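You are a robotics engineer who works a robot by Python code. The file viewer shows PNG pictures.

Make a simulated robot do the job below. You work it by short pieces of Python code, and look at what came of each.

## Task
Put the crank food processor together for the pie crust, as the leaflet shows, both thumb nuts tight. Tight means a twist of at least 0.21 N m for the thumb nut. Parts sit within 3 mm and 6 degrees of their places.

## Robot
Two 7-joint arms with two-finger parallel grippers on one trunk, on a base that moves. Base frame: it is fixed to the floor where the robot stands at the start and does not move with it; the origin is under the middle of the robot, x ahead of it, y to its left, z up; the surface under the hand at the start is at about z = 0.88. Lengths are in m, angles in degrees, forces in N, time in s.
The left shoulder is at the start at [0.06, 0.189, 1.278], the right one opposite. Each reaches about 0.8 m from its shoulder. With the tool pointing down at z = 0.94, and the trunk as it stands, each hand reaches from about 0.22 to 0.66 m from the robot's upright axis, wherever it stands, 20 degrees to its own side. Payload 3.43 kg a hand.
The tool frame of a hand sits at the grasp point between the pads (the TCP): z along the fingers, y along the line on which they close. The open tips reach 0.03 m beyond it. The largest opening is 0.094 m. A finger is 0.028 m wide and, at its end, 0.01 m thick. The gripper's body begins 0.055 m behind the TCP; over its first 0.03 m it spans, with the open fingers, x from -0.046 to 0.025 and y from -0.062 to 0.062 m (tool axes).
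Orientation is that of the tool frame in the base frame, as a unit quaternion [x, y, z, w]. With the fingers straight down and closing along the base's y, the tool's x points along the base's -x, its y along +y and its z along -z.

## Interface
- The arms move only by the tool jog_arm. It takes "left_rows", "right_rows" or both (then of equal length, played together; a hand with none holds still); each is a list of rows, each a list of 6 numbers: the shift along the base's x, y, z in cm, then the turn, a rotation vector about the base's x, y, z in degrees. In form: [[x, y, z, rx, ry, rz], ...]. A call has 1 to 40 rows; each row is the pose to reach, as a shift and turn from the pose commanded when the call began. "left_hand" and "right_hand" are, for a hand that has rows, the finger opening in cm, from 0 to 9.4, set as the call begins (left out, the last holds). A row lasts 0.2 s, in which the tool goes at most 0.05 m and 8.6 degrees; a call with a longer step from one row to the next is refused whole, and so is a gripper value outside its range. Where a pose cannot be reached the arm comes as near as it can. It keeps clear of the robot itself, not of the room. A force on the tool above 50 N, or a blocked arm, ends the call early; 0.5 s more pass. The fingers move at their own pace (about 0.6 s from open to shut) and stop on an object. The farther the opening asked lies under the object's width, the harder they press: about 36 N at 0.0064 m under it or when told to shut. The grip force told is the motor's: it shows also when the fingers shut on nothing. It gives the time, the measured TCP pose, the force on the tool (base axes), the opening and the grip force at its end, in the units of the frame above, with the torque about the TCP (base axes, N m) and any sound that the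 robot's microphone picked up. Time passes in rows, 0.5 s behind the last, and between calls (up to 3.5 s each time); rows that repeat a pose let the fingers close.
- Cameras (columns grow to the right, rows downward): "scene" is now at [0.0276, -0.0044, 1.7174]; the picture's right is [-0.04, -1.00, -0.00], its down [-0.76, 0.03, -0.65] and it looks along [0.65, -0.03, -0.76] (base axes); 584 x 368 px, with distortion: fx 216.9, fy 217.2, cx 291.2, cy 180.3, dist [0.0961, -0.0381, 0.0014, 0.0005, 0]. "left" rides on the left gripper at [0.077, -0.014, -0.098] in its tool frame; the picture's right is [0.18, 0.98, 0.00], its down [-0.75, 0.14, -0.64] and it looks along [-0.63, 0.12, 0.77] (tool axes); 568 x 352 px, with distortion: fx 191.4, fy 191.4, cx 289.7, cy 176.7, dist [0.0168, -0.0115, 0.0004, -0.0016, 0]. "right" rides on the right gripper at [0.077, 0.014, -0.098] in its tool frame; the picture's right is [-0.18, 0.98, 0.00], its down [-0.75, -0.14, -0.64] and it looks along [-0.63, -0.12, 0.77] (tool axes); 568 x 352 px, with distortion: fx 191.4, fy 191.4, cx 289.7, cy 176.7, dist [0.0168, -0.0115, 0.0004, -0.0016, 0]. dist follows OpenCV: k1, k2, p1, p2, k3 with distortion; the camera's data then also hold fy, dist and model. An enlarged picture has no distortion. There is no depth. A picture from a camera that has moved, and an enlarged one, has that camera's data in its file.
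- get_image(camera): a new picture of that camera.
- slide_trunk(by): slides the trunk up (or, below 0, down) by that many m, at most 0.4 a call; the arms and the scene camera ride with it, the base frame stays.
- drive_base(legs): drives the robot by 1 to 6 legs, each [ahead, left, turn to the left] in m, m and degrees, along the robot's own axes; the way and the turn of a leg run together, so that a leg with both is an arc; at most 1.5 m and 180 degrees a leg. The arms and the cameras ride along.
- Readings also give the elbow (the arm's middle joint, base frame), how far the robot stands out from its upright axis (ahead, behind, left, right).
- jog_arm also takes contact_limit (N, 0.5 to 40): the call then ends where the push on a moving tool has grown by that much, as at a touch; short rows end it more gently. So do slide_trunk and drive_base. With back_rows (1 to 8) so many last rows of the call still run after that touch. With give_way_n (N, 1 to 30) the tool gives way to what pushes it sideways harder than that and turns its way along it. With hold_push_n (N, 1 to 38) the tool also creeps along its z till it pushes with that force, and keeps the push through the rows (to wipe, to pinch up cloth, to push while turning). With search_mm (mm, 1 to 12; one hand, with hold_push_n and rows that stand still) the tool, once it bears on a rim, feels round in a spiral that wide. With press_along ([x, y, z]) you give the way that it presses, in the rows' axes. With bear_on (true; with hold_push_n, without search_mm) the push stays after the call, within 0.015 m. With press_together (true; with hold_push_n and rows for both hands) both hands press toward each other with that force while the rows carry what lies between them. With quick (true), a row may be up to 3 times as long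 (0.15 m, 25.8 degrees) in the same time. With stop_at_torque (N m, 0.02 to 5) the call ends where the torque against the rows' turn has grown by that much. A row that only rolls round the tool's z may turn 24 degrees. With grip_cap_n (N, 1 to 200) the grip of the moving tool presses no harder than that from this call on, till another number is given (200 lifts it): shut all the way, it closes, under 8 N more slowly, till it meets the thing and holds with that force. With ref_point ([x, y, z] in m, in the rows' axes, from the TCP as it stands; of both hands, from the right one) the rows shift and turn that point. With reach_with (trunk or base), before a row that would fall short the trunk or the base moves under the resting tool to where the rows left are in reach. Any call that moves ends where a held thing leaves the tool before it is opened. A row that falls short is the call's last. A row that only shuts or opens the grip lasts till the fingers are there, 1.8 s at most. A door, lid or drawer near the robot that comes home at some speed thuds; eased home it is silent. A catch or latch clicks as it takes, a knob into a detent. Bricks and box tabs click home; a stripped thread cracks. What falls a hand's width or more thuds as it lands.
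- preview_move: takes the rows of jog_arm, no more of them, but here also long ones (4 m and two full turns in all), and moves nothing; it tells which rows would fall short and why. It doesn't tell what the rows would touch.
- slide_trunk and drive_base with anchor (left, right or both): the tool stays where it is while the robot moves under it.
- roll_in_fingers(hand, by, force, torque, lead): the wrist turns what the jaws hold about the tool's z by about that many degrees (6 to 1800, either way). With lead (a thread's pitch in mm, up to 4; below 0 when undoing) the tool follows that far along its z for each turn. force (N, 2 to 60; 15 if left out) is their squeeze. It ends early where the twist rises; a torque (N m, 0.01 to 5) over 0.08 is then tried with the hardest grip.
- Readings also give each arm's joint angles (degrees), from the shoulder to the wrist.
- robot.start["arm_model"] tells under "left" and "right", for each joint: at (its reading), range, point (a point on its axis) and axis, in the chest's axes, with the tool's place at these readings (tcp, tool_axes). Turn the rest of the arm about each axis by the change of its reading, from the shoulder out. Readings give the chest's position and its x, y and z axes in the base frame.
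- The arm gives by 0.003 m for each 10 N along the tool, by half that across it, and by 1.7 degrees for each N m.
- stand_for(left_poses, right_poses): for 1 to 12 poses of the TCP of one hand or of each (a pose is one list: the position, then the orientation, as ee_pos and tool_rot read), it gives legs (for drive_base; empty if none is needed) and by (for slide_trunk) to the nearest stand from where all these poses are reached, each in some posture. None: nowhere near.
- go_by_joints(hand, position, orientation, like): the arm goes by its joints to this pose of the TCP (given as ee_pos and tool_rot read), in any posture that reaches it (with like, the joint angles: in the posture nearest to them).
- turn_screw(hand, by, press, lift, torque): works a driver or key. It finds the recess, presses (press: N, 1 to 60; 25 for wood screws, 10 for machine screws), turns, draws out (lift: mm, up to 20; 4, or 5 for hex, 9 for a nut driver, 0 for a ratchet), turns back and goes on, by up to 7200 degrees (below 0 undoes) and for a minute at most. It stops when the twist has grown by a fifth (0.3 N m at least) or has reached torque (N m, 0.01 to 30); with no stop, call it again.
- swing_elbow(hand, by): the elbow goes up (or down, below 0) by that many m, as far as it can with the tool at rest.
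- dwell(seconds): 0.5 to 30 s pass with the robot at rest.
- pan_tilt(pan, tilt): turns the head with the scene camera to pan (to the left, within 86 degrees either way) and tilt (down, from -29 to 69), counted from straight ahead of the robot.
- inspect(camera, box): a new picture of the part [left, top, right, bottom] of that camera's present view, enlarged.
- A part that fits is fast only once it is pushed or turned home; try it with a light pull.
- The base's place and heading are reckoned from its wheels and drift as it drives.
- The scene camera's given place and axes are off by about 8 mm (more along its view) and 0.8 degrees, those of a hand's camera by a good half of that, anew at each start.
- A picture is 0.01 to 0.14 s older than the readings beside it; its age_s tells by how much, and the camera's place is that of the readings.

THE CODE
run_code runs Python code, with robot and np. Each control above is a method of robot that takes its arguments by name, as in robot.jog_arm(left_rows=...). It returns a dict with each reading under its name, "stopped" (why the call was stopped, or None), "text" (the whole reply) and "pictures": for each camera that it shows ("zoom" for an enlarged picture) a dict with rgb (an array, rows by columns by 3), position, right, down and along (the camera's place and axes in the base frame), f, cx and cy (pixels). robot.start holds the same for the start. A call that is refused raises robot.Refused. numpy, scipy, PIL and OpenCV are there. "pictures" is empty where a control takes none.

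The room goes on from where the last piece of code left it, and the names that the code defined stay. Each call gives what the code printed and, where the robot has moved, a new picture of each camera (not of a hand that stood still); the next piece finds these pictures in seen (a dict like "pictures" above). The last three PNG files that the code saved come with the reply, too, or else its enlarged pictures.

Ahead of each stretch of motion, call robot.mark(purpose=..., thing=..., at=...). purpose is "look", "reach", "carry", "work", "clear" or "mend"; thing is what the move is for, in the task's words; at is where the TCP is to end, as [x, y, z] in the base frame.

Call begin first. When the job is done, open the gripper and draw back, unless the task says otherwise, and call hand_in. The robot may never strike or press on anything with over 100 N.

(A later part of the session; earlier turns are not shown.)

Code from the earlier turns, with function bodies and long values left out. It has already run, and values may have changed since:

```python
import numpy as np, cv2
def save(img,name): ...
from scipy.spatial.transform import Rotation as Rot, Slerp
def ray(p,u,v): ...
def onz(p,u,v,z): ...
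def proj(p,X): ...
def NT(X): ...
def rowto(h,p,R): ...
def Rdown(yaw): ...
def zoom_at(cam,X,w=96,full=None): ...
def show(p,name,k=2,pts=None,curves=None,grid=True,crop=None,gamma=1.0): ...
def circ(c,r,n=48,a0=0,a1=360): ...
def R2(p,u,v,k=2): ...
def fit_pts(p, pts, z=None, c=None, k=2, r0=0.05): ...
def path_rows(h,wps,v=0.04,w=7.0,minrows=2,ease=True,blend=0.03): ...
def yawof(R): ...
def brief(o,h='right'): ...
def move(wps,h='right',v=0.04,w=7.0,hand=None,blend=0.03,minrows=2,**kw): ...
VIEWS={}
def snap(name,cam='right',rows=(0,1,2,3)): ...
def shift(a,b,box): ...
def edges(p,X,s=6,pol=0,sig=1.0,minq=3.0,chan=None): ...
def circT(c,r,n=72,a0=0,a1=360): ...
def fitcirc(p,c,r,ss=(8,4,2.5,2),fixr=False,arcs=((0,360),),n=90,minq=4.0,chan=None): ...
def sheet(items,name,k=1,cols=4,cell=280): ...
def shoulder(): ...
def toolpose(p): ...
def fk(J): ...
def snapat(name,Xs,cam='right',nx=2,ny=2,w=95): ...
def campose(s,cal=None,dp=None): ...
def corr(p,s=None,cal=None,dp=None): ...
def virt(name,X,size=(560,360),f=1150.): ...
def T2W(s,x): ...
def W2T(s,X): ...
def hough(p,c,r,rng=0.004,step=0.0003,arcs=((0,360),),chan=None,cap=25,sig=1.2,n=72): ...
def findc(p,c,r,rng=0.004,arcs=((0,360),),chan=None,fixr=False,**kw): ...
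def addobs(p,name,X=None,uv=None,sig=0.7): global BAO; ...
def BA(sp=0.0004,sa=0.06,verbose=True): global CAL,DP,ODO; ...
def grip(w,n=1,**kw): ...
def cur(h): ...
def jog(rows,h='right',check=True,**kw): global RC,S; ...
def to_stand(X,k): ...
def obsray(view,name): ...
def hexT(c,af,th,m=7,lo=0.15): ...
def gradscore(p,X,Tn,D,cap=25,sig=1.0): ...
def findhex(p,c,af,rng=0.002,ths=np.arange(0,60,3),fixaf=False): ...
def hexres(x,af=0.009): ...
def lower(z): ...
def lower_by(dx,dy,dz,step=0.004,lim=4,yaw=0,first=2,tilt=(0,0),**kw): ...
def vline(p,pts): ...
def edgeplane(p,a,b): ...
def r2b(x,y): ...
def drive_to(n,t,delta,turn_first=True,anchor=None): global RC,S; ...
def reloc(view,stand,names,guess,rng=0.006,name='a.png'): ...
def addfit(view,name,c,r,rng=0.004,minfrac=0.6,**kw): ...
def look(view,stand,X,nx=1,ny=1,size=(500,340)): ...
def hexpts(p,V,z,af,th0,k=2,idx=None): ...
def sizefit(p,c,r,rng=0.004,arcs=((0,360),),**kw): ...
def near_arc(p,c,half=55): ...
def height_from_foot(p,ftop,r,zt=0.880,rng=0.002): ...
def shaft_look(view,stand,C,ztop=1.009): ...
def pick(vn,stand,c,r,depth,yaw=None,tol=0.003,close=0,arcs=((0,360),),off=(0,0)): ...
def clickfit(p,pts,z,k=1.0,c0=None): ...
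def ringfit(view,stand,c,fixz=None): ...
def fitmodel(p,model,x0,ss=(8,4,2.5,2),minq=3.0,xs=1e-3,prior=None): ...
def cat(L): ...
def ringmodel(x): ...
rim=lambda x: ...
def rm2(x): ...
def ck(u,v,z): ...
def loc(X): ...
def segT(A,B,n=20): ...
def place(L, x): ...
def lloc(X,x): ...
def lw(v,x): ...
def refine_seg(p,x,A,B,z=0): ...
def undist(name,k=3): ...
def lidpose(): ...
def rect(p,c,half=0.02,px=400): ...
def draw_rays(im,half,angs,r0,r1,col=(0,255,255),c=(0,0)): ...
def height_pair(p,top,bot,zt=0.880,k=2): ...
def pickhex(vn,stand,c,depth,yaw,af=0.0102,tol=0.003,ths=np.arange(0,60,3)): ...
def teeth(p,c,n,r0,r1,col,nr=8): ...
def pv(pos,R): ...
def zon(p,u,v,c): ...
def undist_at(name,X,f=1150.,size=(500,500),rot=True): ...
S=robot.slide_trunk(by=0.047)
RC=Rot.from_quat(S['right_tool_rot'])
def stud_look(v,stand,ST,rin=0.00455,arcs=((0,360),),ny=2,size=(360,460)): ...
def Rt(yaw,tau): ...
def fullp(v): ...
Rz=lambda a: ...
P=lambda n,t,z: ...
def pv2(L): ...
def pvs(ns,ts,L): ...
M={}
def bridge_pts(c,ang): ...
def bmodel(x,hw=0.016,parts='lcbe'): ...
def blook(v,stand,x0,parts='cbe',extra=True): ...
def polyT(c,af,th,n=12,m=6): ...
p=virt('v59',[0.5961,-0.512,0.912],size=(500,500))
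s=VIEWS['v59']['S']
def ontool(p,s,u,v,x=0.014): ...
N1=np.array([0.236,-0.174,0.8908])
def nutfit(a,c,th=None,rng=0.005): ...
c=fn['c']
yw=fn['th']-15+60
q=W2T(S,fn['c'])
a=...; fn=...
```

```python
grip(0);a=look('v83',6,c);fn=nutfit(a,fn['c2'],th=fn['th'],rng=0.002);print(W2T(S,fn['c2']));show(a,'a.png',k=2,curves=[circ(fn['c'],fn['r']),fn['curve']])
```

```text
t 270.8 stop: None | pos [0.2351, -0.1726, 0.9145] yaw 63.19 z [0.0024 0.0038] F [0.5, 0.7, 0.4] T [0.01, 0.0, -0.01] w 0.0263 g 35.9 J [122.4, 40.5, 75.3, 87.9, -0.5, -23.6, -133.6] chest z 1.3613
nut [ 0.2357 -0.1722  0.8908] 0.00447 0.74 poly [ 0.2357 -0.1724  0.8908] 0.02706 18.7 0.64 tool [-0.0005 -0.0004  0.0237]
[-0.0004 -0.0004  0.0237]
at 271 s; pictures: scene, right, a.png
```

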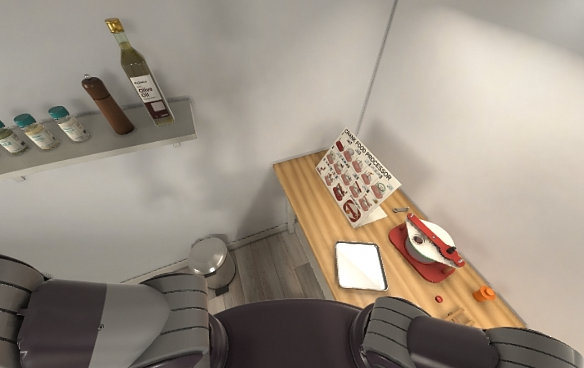

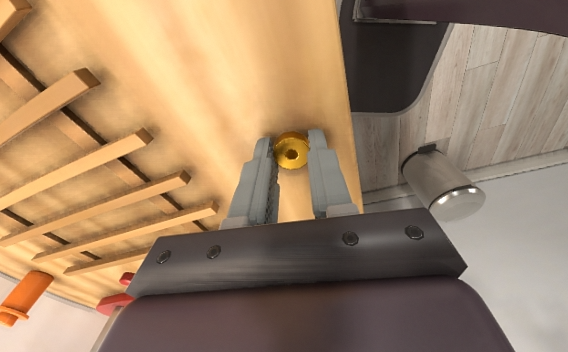

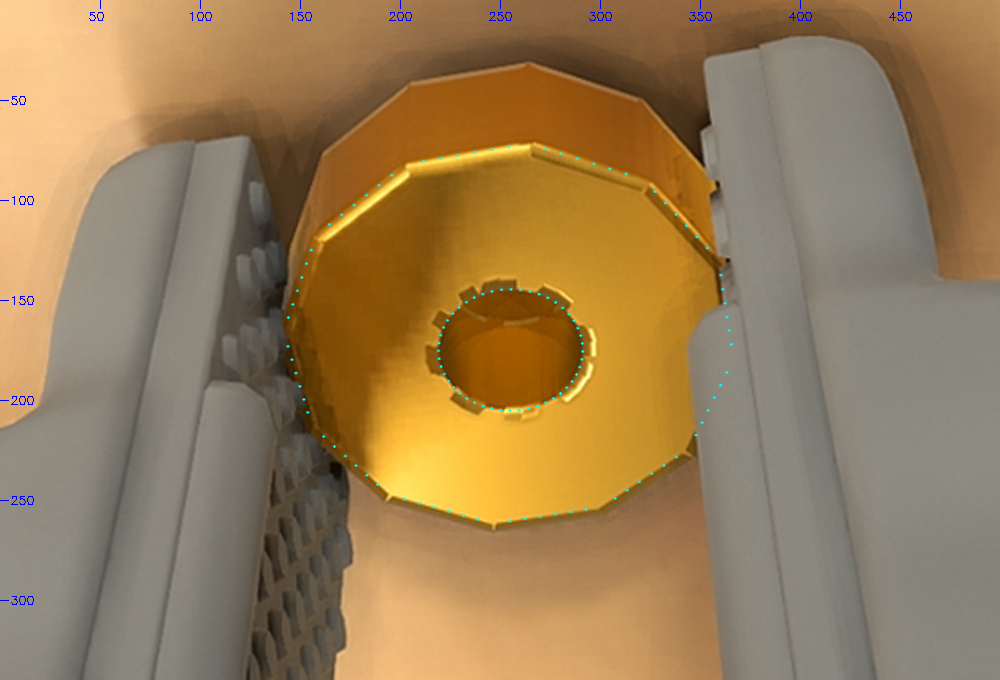

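```python
HP=np.array([0,-0.0003,0.0232]);RS=M['R']+[0.0005,0.0002,0];yw=122.8
robot.mark(purpose='carry',thing='thumb nut',at=[RS[0],RS[1],1.06])
p0=np.array(S['right_ee_pos'])
move([([p0[0]+0.01,p0[1],0.985],None),([0.42,-0.15,1.07],Rdown(80)),([RS[0],RS[1],1.115],Rdown(yw)),([RS[0],RS[1],1.099],None)],v=0.036,blend=0.022)
a,ft,fi=stud_look('v84',6,RS,rin=0.00445,ny=3,size=(400,560))
fn=nutfit(a,fi['c'],th=(yawof(Rot.from_quat(S['right_tool_rot']))+15.3)%30,rng=0.001)
```

```text
t 275.6 stop: None | pos [0.6806, -0.102, 1.0985] yaw 122.51 z [0.0027 0.0008] F [0.1, -1.0, 0.4] T [-0.01, 0.01, 0.0] w 0.0263 g 35.8 J [60.0, 52.9, 18.6, 65.4, 0.1, 42.9, -131.1] chest z 1.3644
tip [ 0.6787 -0.1016  1.0275] 0.00298 0.87
bore [ 0.6808 -0.1017  1.0753] 0.00445 0.9 [-0.0002 -0.0003  0.0232]
delta [-0.0021  0.0001 -0.0478]
nut [ 0.6808 -0.1017  1.0753] 0.00445 0.9 poly [ 0.6807 -0.1011  1.0753] 0.02694 17.3 0.69 tool [-0.0002 -0.0003  0.0232]
at 276 s; pictures: scene, right, a.png
```

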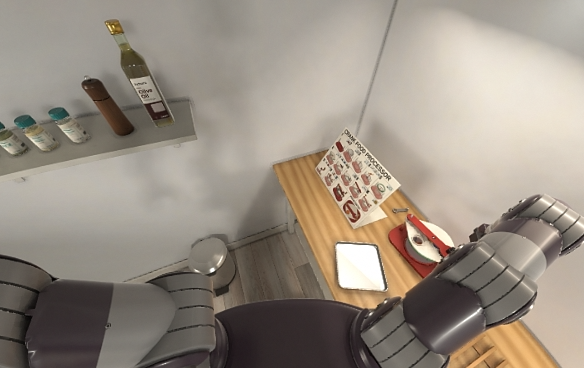

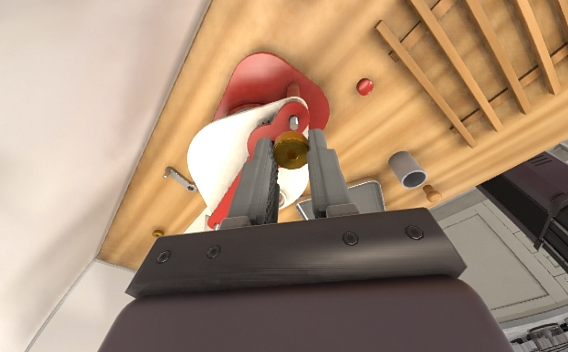

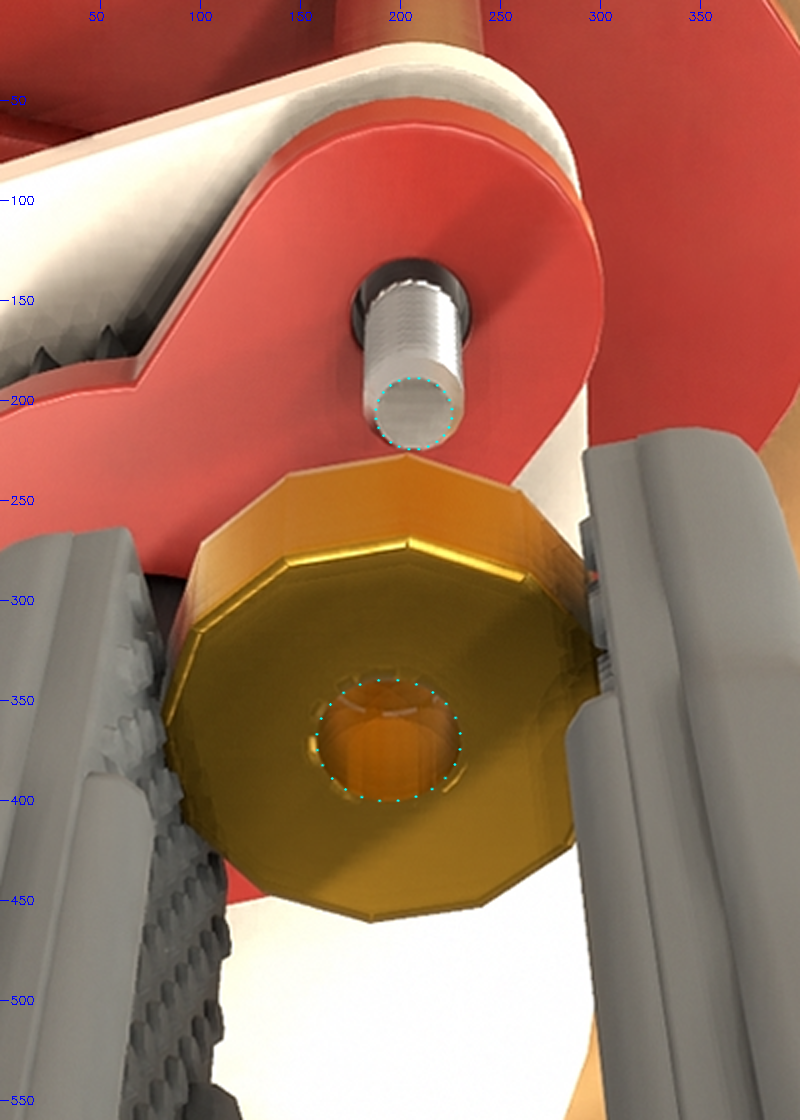

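```python
lower_by(-0.0020,-0.0001,0.050,step=0.004,lim=5,yaw=0.3,first=3)
g=T2W(S,HP);print('nut top',g,'bottom',g[2]-0.0108)
a=look('v85',6,g-[0,0,0.008],ny=2,size=(400,460))
fn=nutfit(a,g,th=(yawof(Rot.from_quat(S['right_tool_rot']))+15.3)%30,rng=0.001)
hb=findc(a,[*RS[:2],1.012],0.016,rng=0.003,arcs=((220,340),),fixr=True);print('bridge end',hb['c'],hb['frac'])
a0=virt('v84',RS,size=(400,560));hb0=findc(a0,[*RS[:2],1.012],0.016,rng=0.003,arcs=((220,340),),fixr=True);print('before',hb0['c'],hb0['frac'],'stud now',ft['c']+hb['c']-hb0['c'])
show(a,'a.png',k=2,curves=[circ(hb['c'],0.016),circ(fn['c'],fn['r'])])
```

```text
t 278.9 stop: stopped in row 13 (right hand): the force on the tool changed by as much as was asked; the commanded pose now lies on the row's line, as far along as the tool got | pos [0.6783, -0.1008, 1.0517] yaw 123.03 z [0.0027 0.0008] F [-0.2, 2.4, 0.5] T [0.1, 0.08, -0.01] w 0.0263 g 35.3 J [60.0, 58.9, 19.5, 62.2, 0.3, 39.3, -131.9] chest z 1.3639
   >> stopped in row 13 (right hand): the force on the tool changed by as much as was asked; the commanded pose now lies on the row's line, as far along as the tool got
sank 0.0468
nut top [ 0.6786 -0.1006  1.0285] bottom 1.0177009062441262
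nut [ 0.6785 -0.1004  1.0285] 0.00445 1.0 poly [ 0.6781 -0.1001  1.0285] 0.02734 17.9 0.68 tool [-0.0003 -0.0003  0.0232]
bridge end [ 0.6792 -0.1021  1.012 ] 0.8
before [ 0.6801 -0.1043  1.012 ] 0.8666666666666667 stud now [ 0.6778 -0.0994  1.0275]
at 279 s; pictures: scene, right, a.png
```

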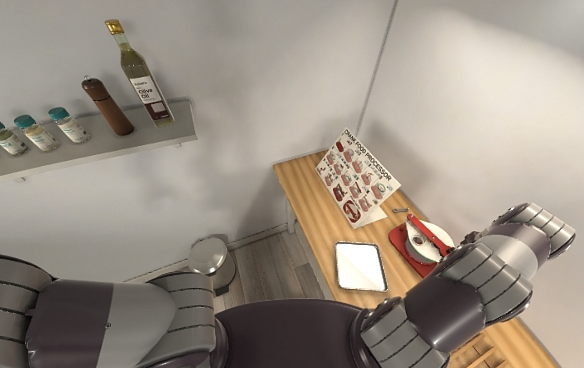

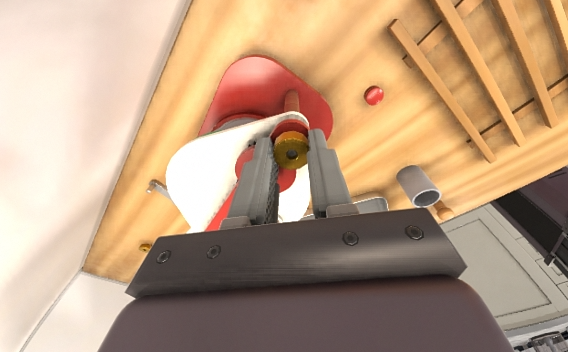

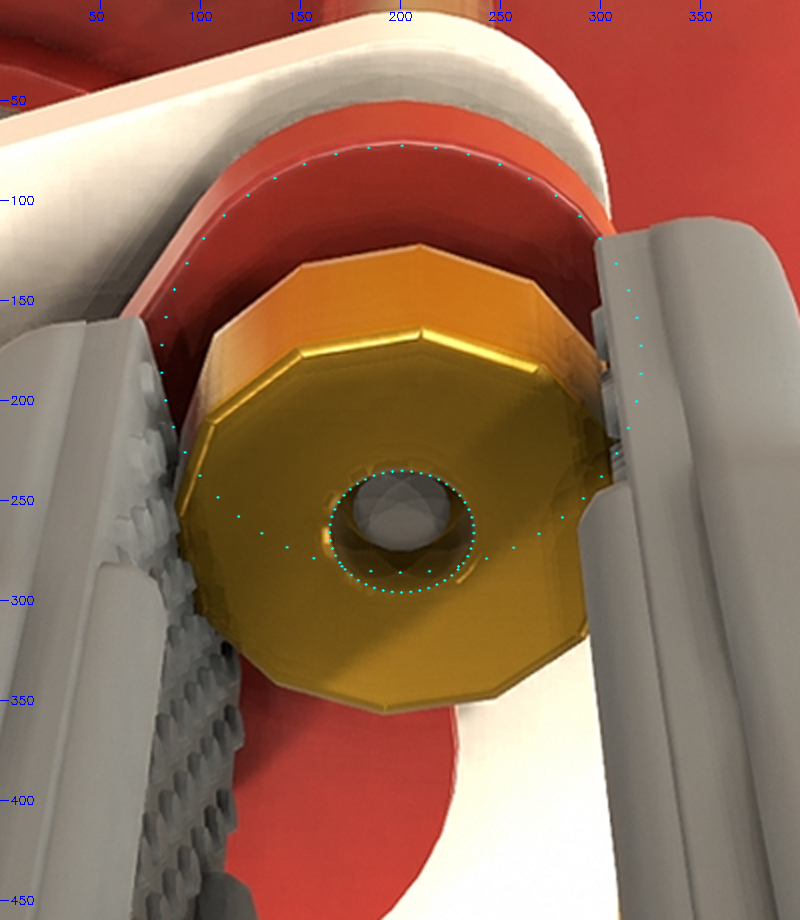

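```python
robot.mark(purpose='work',thing='thumb nut',at=[RS[0],RS[1],1.045])
def roll(by,**kw):
    global S,RC
    S=robot.roll_in_fingers(hand='right',by=by,**kw);brief(S);RC=Rot.from_quat(S['right_tool_rot'])
    for k,v in S.items():
        if not k.startswith(('left','right','chest','head','trunk','stands','robot')) and k not in('pictures','text','clock','stopped'): print('  ',k,':',v)
def nutlook(v,stand,ST,zguess):
    g=np.array([ST[0],ST[1],zguess]);a=look(v,stand,g-[0,0,0.006],ny=2,size=(400,460))
    show(a,'a.png',k=2);return a
roll(180,lead=1.25,torque=0.28,force=15)
print(S['text'][:400])
a=nutlook('v86',6,RS,1.028)
```

```text
t 285.7 stop: None | pos [0.6794, -0.1043, 1.051] yaw -56.97 z [-0.0008  0.0027] F [0.2, 0.0, 0.6] T [0.0, 0.0, -0.02] w 0.0415 g 0.0 J [60.3, 59.3, 19.8, 61.1, 0.0, 39.9, 48.1] chest z 1.3656
   >> fingers rolled: 180.0
   >> strokes: 2
   fingers rolled : 180.0
   strokes : 2
clock: 285.7
left_ee_pos: [-0.2795, 0.2809, 1.2146]
left_tool_rot: [-0.434, 0.901, 0.0, -0.001]
left_ft_force: [0.5, 0.4, -0.3]
left_mean force: [-0.06, -0.32, 0.08]
left_wrist_torque: [0.02, 0.03, 0.0]
left_width: 0.0938
left_gripper_force: 0.0
left_joint angles: [105.1, -18.9, 40.6, 133.1, -0.1, 25.2, -105.0]
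left_elbow: [-0.1429, 0.2242, 1.6492]
right_ee_pos: [0.6794, -0.1043, 1.051]
right_tool
at 286 s; pictures: scene, right, a.png
```

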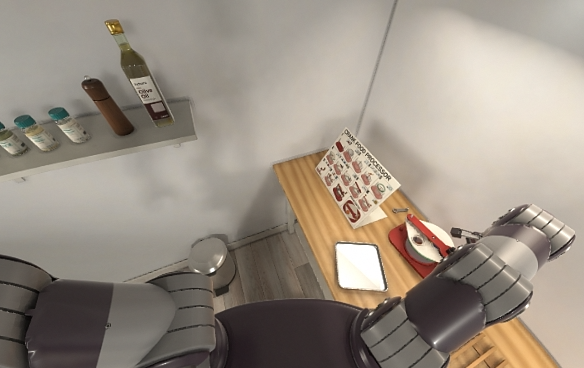

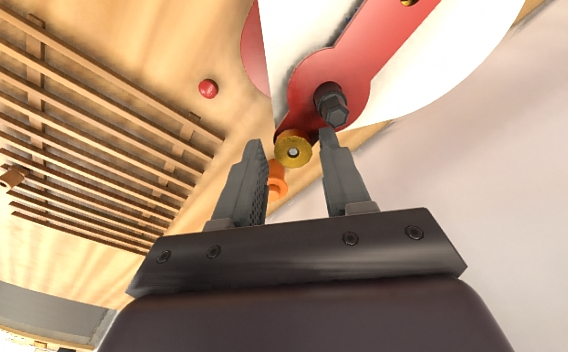

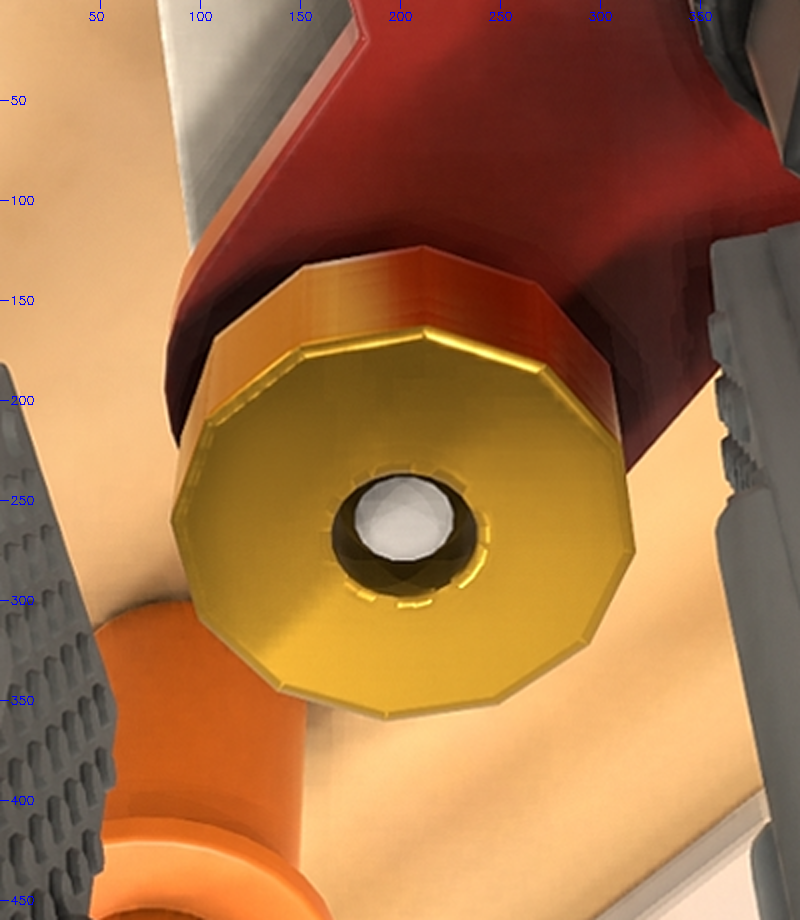

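```python
def nutstate(a,ST,z):
    yw=yawof(Rot.from_quat(S['right_tool_rot']))
    f=nutfit(a,np.array([ST[0],ST[1],z]),rng=0.004,th=(yw+15.3)%30)
    o=a['position'];cs=o+(f['c2']-o)*0.02705/f['af']
    t=findc(a,onz(a,*proj(a,f['c'])[0],z)*[1,1,0]+[0,0,1.0275],0.003,rng=0.0008)
    print('by size',cs,W2T(S,cs),'| tip fit',t['c'],round(t['r'],5),round(t['frac'],2))
    dz=zon(a,*proj(a,t['c'])[0],f['c'])[2]-z;print('tip above nut top',round(dz,5))
    show(a,'a.png',k=2,curves=[f['curve'],circ(t['c'],t['r'],20)]);return f,dz
f,dz=nutstate(a,RS,1.0294)
hx=look('v86',6,M['hex']-[0,0,0.01],size=(400,400));fx=findhex(hx,M['hex'],0.012,rng=0.004,ths=np.arange(40,56,2));print('hex',fx['c'],fx['af'],fx['th'],fx['frac'])
```

```text
nut [ 0.6792 -0.1018  1.0294] 0.00441 0.97 poly [ 0.6793 -0.1021  1.0294] 0.02739 18.2 0.88 tool [0.0021 0.0012 0.0216]
by size [ 0.6789 -0.1012  1.0309] [0.0028 0.0012 0.0201] | tip fit [ 0.6792 -0.1018  1.0275] 0.00299 1.0
tip above nut top -0.00193
hex [ 0.6879 -0.0616  1.046 ] 0.012313046566315143 47.550636422953 0.9761904761904762
at 286 s; pictures: a.png
```

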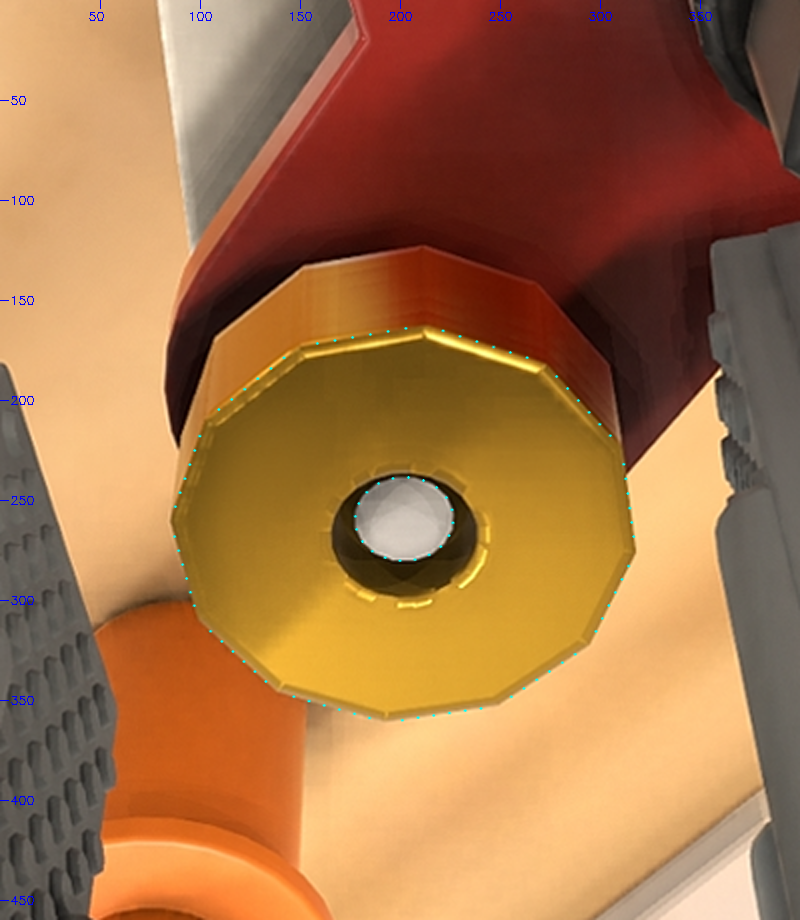

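```python
jog([[-0.01,0.09,0.11,0,0,0],[-0.02,0.18,0.22,0,0,0]])
t0=S['clock']
roll(1440,lead=1.25,torque=0.28,force=15);print(S['clock']-t0)
a=nutlook('v87',6,RS,1.0244);f,dz=nutstate(a,RS,1.0244)
```

```text
t 286.6 stop: None | pos [0.6792, -0.1025, 1.0542] yaw -56.97 z [-0.0008  0.0027] F [0.1, -0.9, -0.5] T [0.01, -0.01, 0.0] w 0.0415 g 0.1 J [60.2, 58.7, 19.8, 61.5, 0.0, 40.0, 48.2] chest z 1.3656
t 354.1 stop: None | pos [0.6784, -0.1003, 1.0493] yaw -157.26 z [-0.0165  0.0008] F [0.4, -0.1, -0.1] T [0.02, -0.03, -0.01] w 0.0415 g 0.1 J [60.0, 58.9, 22.3, 58.0, -0.1, 41.6, 148.8] chest z 1.3656
   >> fingers rolled: 1180.0
   >> strokes: 8
   fingers rolled : 1180.0
   strokes : 8
67.5
nut [ 0.6762 -0.1006  1.0244] 0.0046 0.83 poly [ 0.6758 -0.1004  1.0244] 0.02703 8.3 0.74 tool [-0.0018 -0.0004  0.0249]
by size [ 0.6757 -0.1004  1.0243] [-0.0021 -0.0008  0.025 ] | tip fit [ 0.6769 -0.1005  1.0275] 0.00302 0.94
tip above nut top 0.0021
at 354 s; pictures: scene, right, a.png
```

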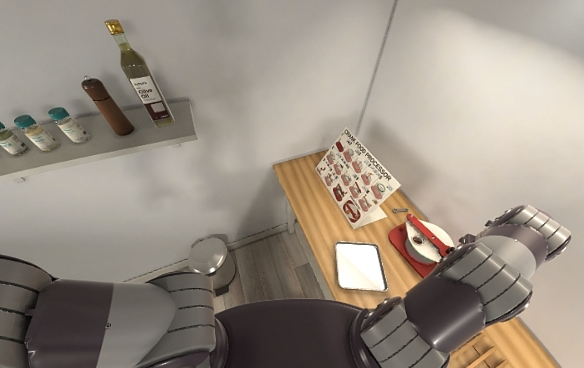

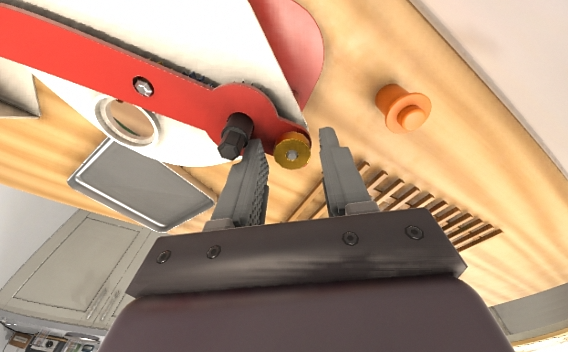

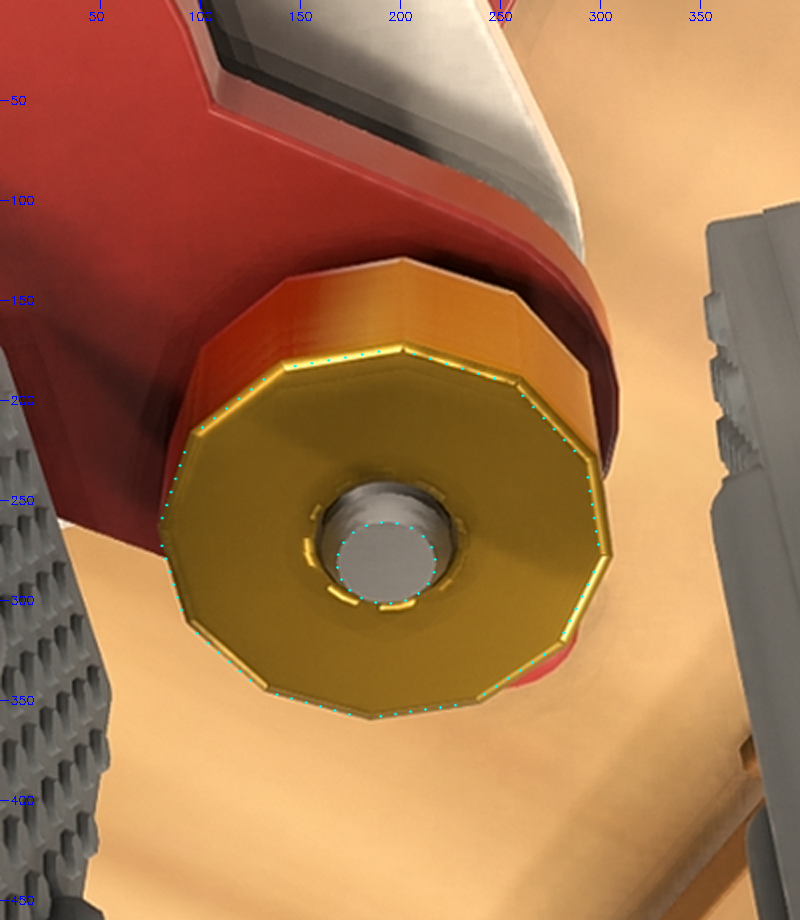

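```python
print([l for l in S['text'].split('\n') if not l.startswith(('left','right','chest','head'))])
tg=np.array([0.6768,-0.1008,1.0493])
move([(tg,Rdown(-67.2)),(tg,Rdown(22.7))],w=8.4,hand=3.4)
a=nutlook('v88',6,RS,1.0254);f,dz=nutstate(a,RS,1.0254)
```

```text
['clock: 354.1', 'trunk travel left (down, up): [-0.937, 0.053]', 'robot x, y, heading: [-0.0007, 0.0402, 51.8]', 'stands out: [0.397, 0.262, 0.429, 0.697]', 'fingers rolled: 1180.0', 'strokes: 8']
t 359.3 stop: None | pos [0.6765, -0.1013, 1.048] yaw 23.18 z [-0.0063  0.0008] F [0.0, 0.2, 0.5] T [0.0, 0.02, 0.01] w 0.0337 g 0.1 J [60.0, 57.9, 23.2, 59.1, 0.0, 40.1, -31.7] chest z 1.3656
nut [ 0.6795 -0.1008  1.0254] 0.00442 0.9 poly [ 0.6796 -0.1008  1.0254] 0.02744 8.1 0.9 tool [-0.0031 -0.0008  0.0226]
by size [ 0.6785 -0.101   1.0271] [-0.0021 -0.0006  0.0209] | tip fit [ 0.6796 -0.1008  1.0275] 0.00299 0.97
tip above nut top 0.00217
at 359 s; pictures: scene, right, a.png
```

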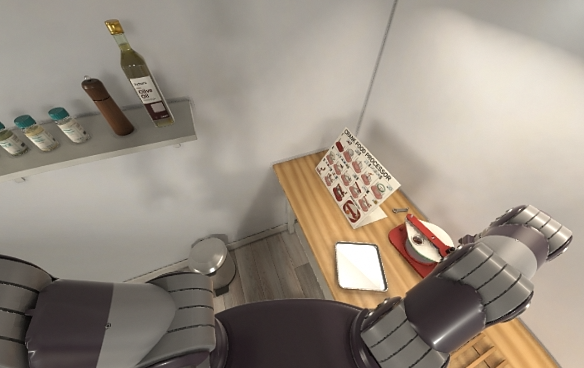

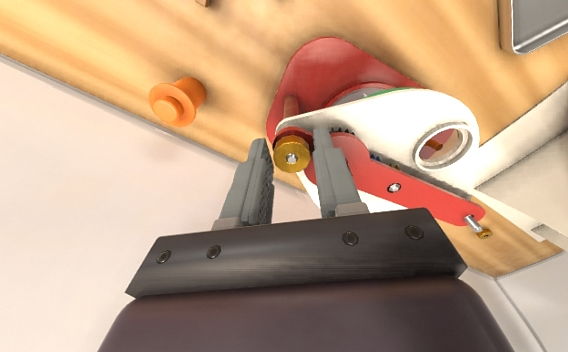

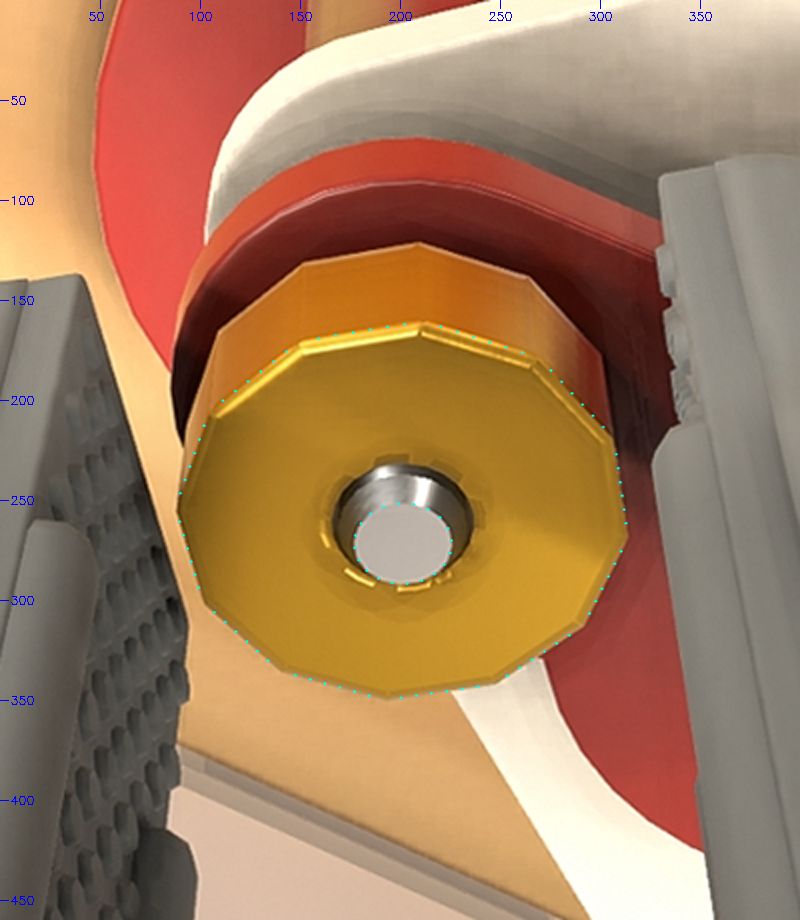

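```python
jog([[0.08,0.02,0.03,0,0,0],[0.16,0.04,0.06,0,0,0]],right_hand=2.9)
t0=S['clock']
roll(1080,lead=1.25,torque=0.28,force=15);print(S['clock']-t0)
print([l for l in S['text'].split('\n') if not l.startswith(('left','right','chest','head'))])
a=nutlook('v89',6,RS,1.023);f,dz=nutstate(a,RS,1.023)
```

```text
t 360.2 stop: None | pos [0.6786, -0.1013, 1.0489] yaw 23.32 z [-0.0086  0.0023] F [-0.5, 0.5, -0.2] T [0.01, -0.01, 0.0] w 0.0284 g 0.1 J [59.9, 58.2, 22.9, 58.6, 0.1, 40.7, -31.6] chest z 1.3656
t 433.9 stop: None | pos [0.6783, -0.1019, 1.0493] yaw -155.87 z [-0.0071  0.0046] F [0.5, -0.2, -0.2] T [-0.01, 0.01, 0.01] w 0.0933 g 0.0 J [60.1, 58.4, 22.5, 58.6, 0.3, 40.7, 147.0] chest z 1.3656
   >> fingers rolled: 900.0
   >> strokes: 6
   fingers rolled : 900.0
   strokes : 6
73.69999999999999
['clock: 433.9', 'trunk travel left (down, up): [-0.937, 0.053]', 'robot x, y, heading: [-0.0007, 0.0402, 51.8]', 'stands out: [0.397, 0.262, 0.429, 0.695]', 'fingers rolled: 900.0', 'strokes: 6']
nut [ 0.6753 -0.1018  1.023 ] 0.00467 0.61 poly [ 0.6754 -0.1019  1.023 ] 0.02715 7.4 0.67 tool [-0.0026 -0.0011  0.0263]
by size [ 0.6756 -0.1018  1.0235] [-0.0023 -0.001   0.0259] | tip fit [ 0.6769 -0.1017  1.0275] 0.003 0.59
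tip above nut top 0.00208
at 434 s; pictures: scene, right, a.png
```

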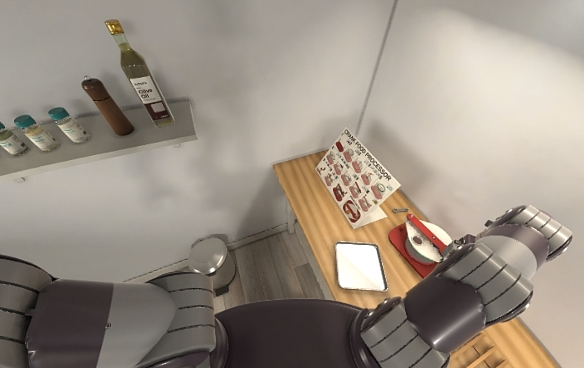

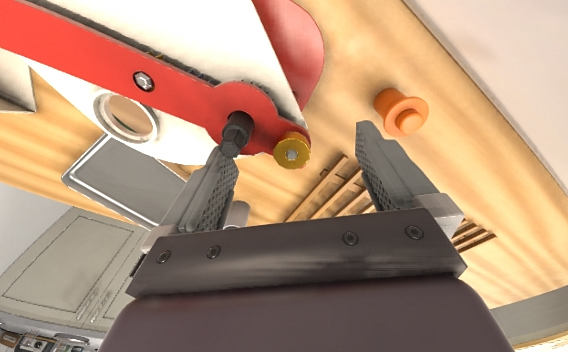

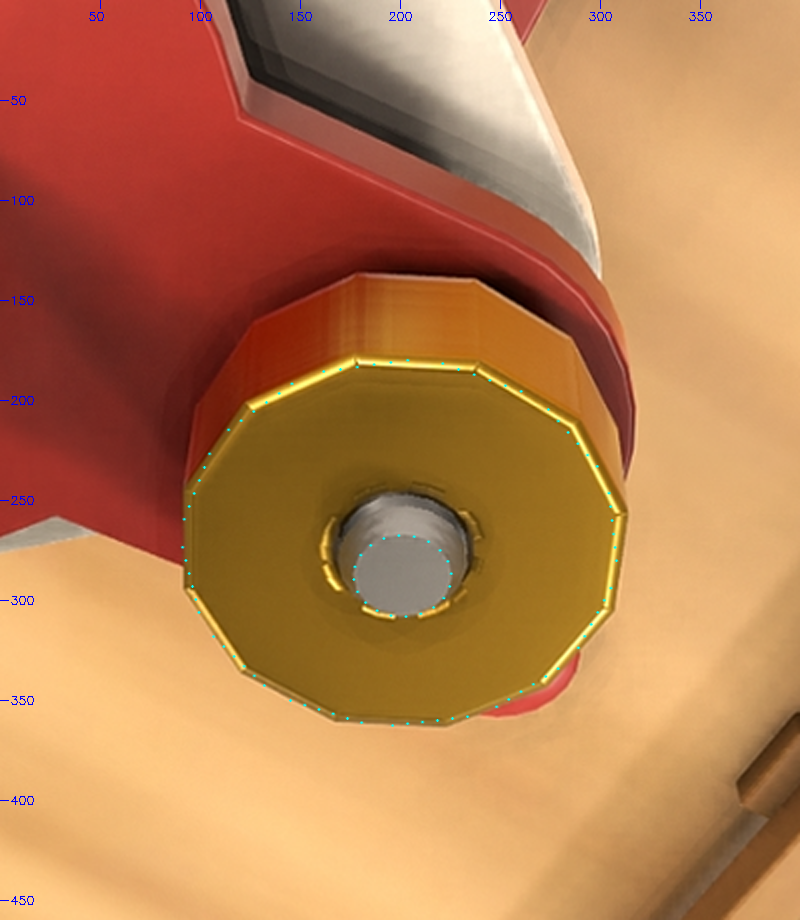

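```python
snapat('v89',[[0.6775,-0.1015,1.018],[0.684,-0.075,1.012]],nx=2,ny=1)
a=virt('v89',[0.6775,-0.1015,1.018],size=(560,460))
f=nutfit(a,np.array([0.6765,-0.1018,1.025]),rng=0.002,th=23)
hole=findc(a,f['c2'],0.0045,rng=0.0004);print(hole['c'],hole['r'])
t=findc(a,[0.6769,-0.1017,1.0275],0.003,rng=0.0008);print('tip over nut',zon(a,*proj(a,t['c'])[0],f['c2'])[2]-1.025)
show(a,'a.png',k=2,curves=[f['curve']],gamma=0.7)
hx=look('v89',6,M['hex']-[0,0,0.01],size=(400,400));fx=findhex(hx,M['hex'],0.012,rng=0.004,ths=np.arange(0,60,3));print('hex',fx['c'],fx['af'],fx['th'],fx['frac'])
show(hx,'b.png',k=2,gamma=0.6,curves=[fx['curve']])
save(np.hstack([VIEWS['v87']['full']['rgb'],VIEWS['v89']['full']['rgb']]),'c.png')
```

```text
nut [ 0.6766 -0.1016  1.025 ] 0.00462 0.61 poly [ 0.6767 -0.1015  1.025 ] 0.02704 25.3 0.97 tool [-0.0013 -0.0008  0.0243]
[ 0.6766 -0.1016  1.025 ] 0.004619183286582235
tip over nut 0.002088426832071555
hex [ 0.6857 -0.0611  1.046 ] 0.0121221890167905 40.04281304233896 0.9285714285714286
at 434 s; pictures: a.png, b.png, c.png
```

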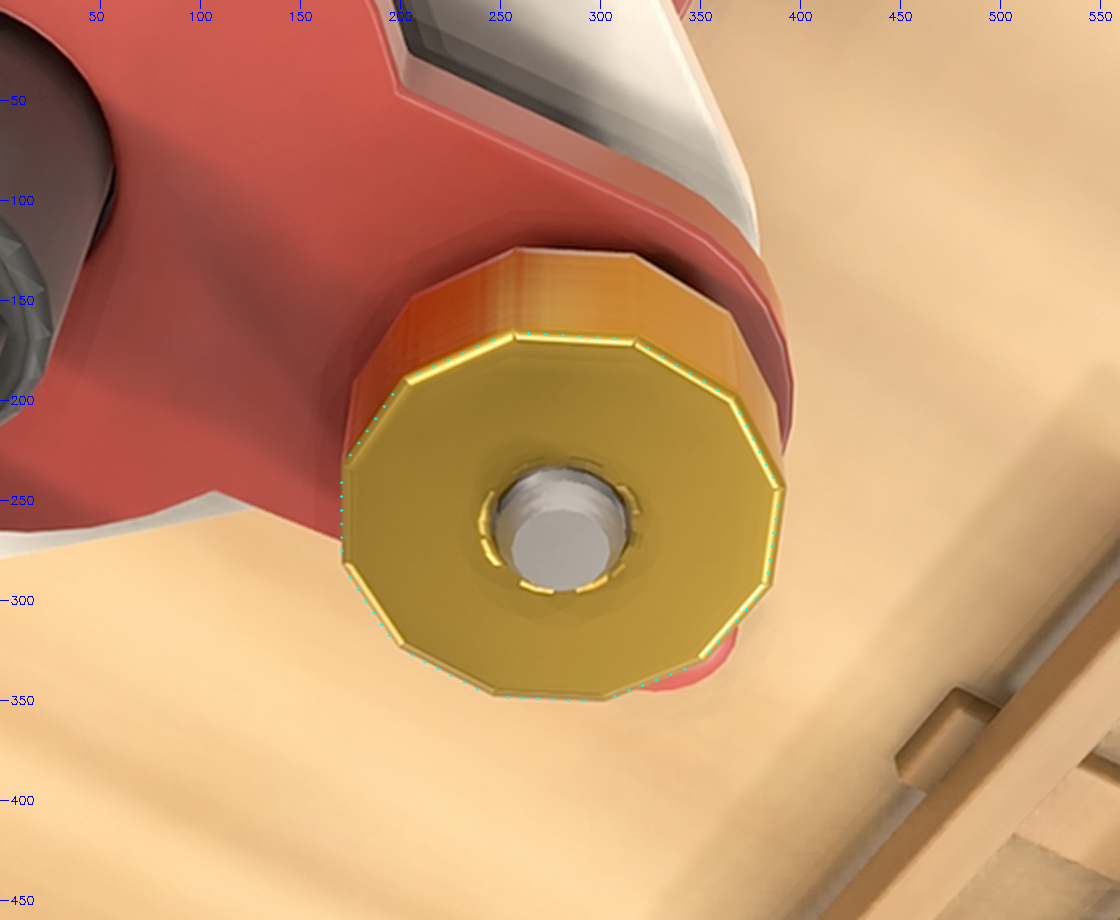

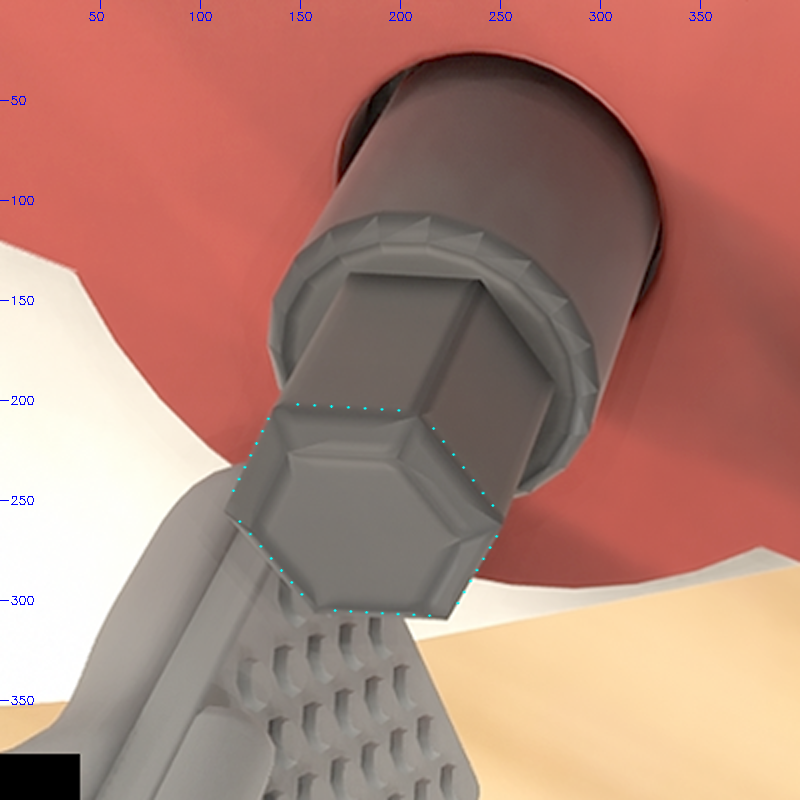

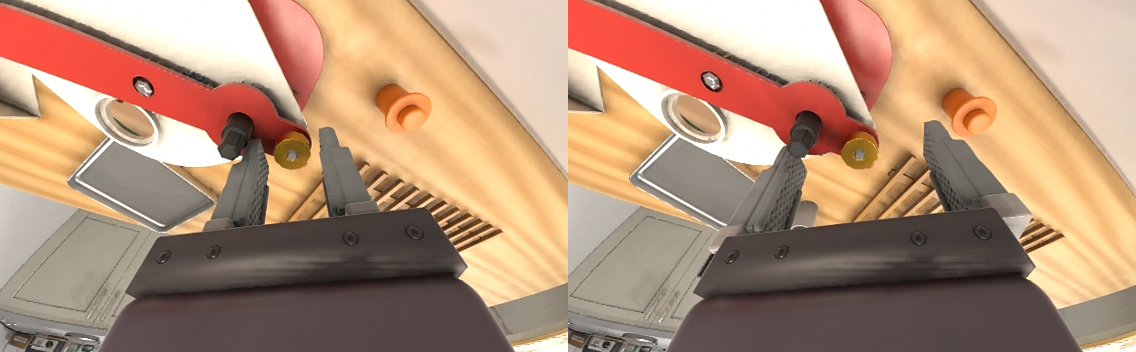

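```python
robot.mark(purpose='mend',thing='thumb nut',at=[RS[0],RS[1],1.046])
tg=np.array(S['right_ee_pos'])
rows=[[0]*6]*2+path_rows('right',[(tg,Rdown(-58)),(tg-[0,0,0.001],Rdown(40.3))],w=8.4)
jog(rows,right_hand=3.3)
grip(0)
a=nutlook('v90',6,RS,1.025);f,dz=nutstate(a,RS,1.0254)
```

```text
Traceback (most recent call last):
  File "code173", line 5, in <module>
    jog(rows,right_hand=3.3)
    ~~~^^^^^^^^^^^^^^^^^^^^^
  File "code41", line 11, in jog
    if 'every row is in reach' not in t: raise RuntimeError(t)
                                         ^^^^^^^^^^^^^^^^^^^^^
RuntimeError: right hand would fall short: row 25, 26, 27, 28 (row 25: joint 7 at its end (1 is at the shoulder); short by 0.0 m and 155.0 degrees; another posture of the arm reaches the last pose; with reach_with the robot looks for a place from which the rows are in reach)
at 434 s; pictures: scene
```

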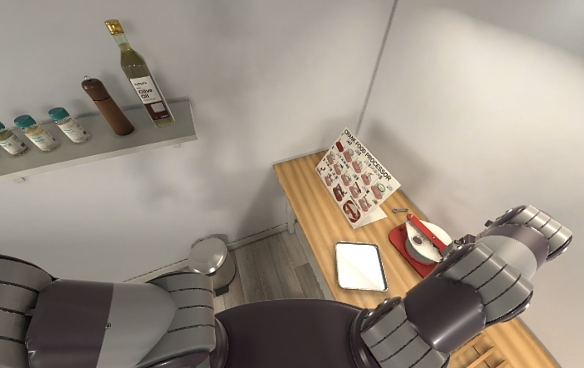

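```python
def spin_rows(deg,step=20):
    """deg>0: yaw grows (anticlockwise from above)"""
    zax=cur('right')[1].apply([0,0,1]);n=int(np.ceil(abs(deg)/step))+1
    s=np.cumsum(np.r_[0.5,np.ones(n-2),0.5]) if n>2 else np.array([0.5,1.]);s=s/s[-1]
    return [[0,0,0,*map(float,-zax*deg*k)] for k in s]
y0=yawof(cur('right')[1]);print(y0)
jog([[0]*6]*2+spin_rows(40.3-y0,18),right_hand=3.3)
grip(0)
a=nutlook('v90',6,RS,1.025);f,dz=nutstate(a,RS,1.0254)
```

```text
-155.87356686270917
t 437.5 stop: None | pos [0.6787, -0.1018, 1.0495] yaw 40.50 z [-0.0178  0.002 ] F [0.0, 0.7, 0.1] T [0.0, -0.03, 0.01] w 0.033 g 0.1 J [60.0, 59.0, 22.3, 57.7, -0.1, 42.0, -48.8] chest z 1.3656
t 438.1 stop: None | pos [0.6783, -0.1015, 1.0495] yaw 40.50 z [-0.019  -0.0006] F [-0.5, -0.9, 0.7] T [0.02, 0.0, 0.04] w 0.0261 g 35.5 J [59.9, 59.0, 22.3, 57.7, -0.2, 42.0, -48.7] chest z 1.3656
nut [ 0.6784 -0.1011  1.0254] 0.00445 0.79 poly [ 0.6784 -0.1011  1.0254] 0.02747 25.7 0.75 tool [-0.0007 -0.      0.0241]
by size [ 0.6774 -0.1017  1.0273] [0.0004 0.0002 0.0223] | tip fit [ 0.6786 -0.101   1.0275] 0.003 1.0
tip above nut top 0.00249
at 438 s; pictures: scene, right, a.png
```

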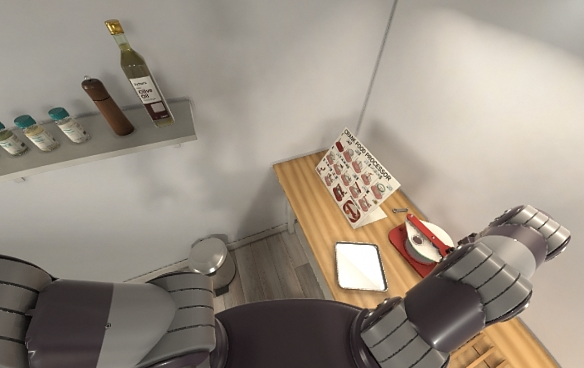

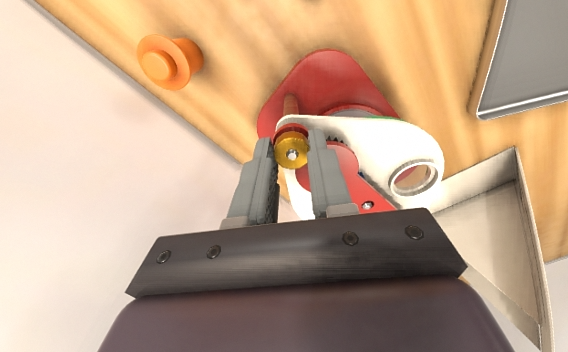

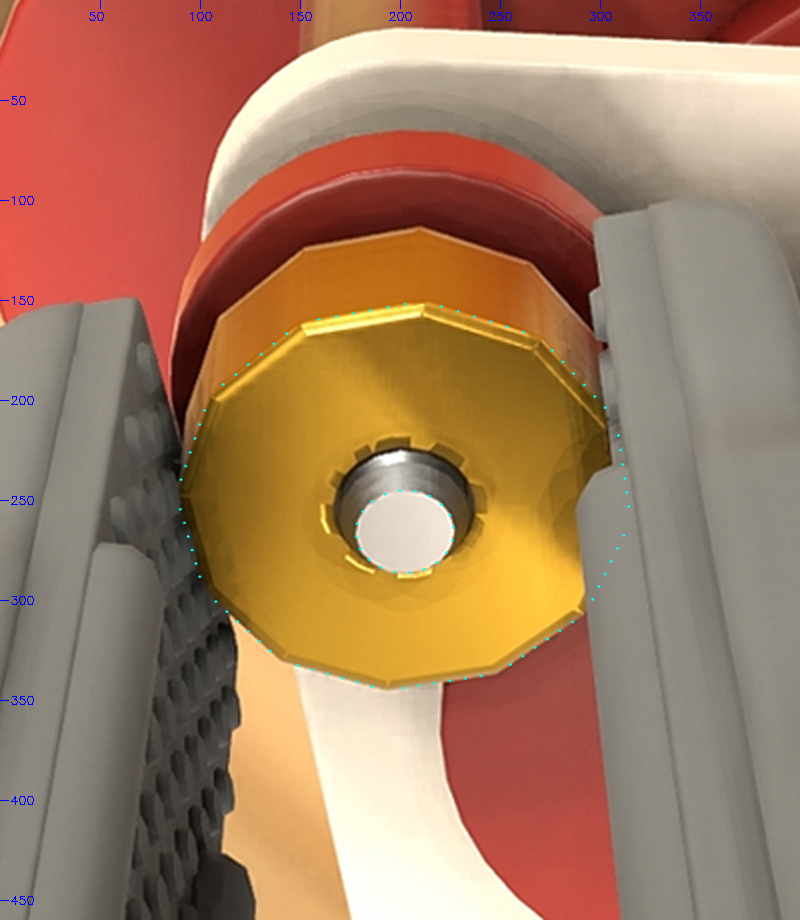

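```python
robot.mark(purpose='work',thing='thumb nut',at=[RS[0],RS[1],1.046])
jog([[0,0,0,-0.02,-0.5,0],[0,0,0,-0.04,-1.0,0]],check=False,ref_point=[0,0,-0.027]);RC=Rot.from_quat(S['right_tool_rot'])
t0=S['clock']
roll(900,lead=1.25,torque=0.28,force=15);print(S['clock']-t0)
print([l for l in S['text'].split('\n') if not l.startswith(('left','right','chest','head'))])
a=nutlook('v91',6,RS,1.023);f,dz=nutstate(a,RS,1.023)
```

```text
t 438.7 stop: None | pos [0.678, -0.1016, 1.0495] yaw 40.49 z [-0.0046  0.0068] F [1.1, -0.9, 0.7] T [0.05, 0.18, -0.02] w 0.0261 g 36.2 J [60.1, 58.2, 22.9, 58.4, 0.4, 40.7, -49.2] chest z 1.3656
t 509.5 stop: None | pos [0.6778, -0.1016, 1.0489] yaw -139.76 z [0.0066 0.011 ] F [-0.3, 0.3, 0.0] T [-0.03, 0.03, 0.01] w 0.0934 g 0.1 J [60.2, 57.8, 23.1, 59.3, 1.0, 39.4, 130.1] chest z 1.3656
   >> fingers rolled: 900.0
   >> strokes: 6
   fingers rolled : 900.0
   strokes : 6
70.80000000000001
['clock: 509.5', 'trunk travel left (down, up): [-0.937, 0.053]', 'robot x, y, heading: [-0.0007, 0.0402, 51.8]', 'stands out: [0.408, 0.262, 0.429, 0.684]', 'fingers rolled: 900.0', 'strokes: 6']
nut [ 0.6759 -0.1026  1.023 ] 0.00448 0.68 poly [ 0.6757 -0.1026  1.023 ] 0.02711 24.8 0.58 tool [-0.0025 -0.0004  0.0259]
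by size [ 0.6758 -0.1025  1.0233] [-0.0024 -0.0005  0.0256] | tip fit [ 0.6771 -0.1018  1.0275] 0.003 0.89
tip above nut top 0.00227
at 510 s; pictures: scene, right, a.png
```

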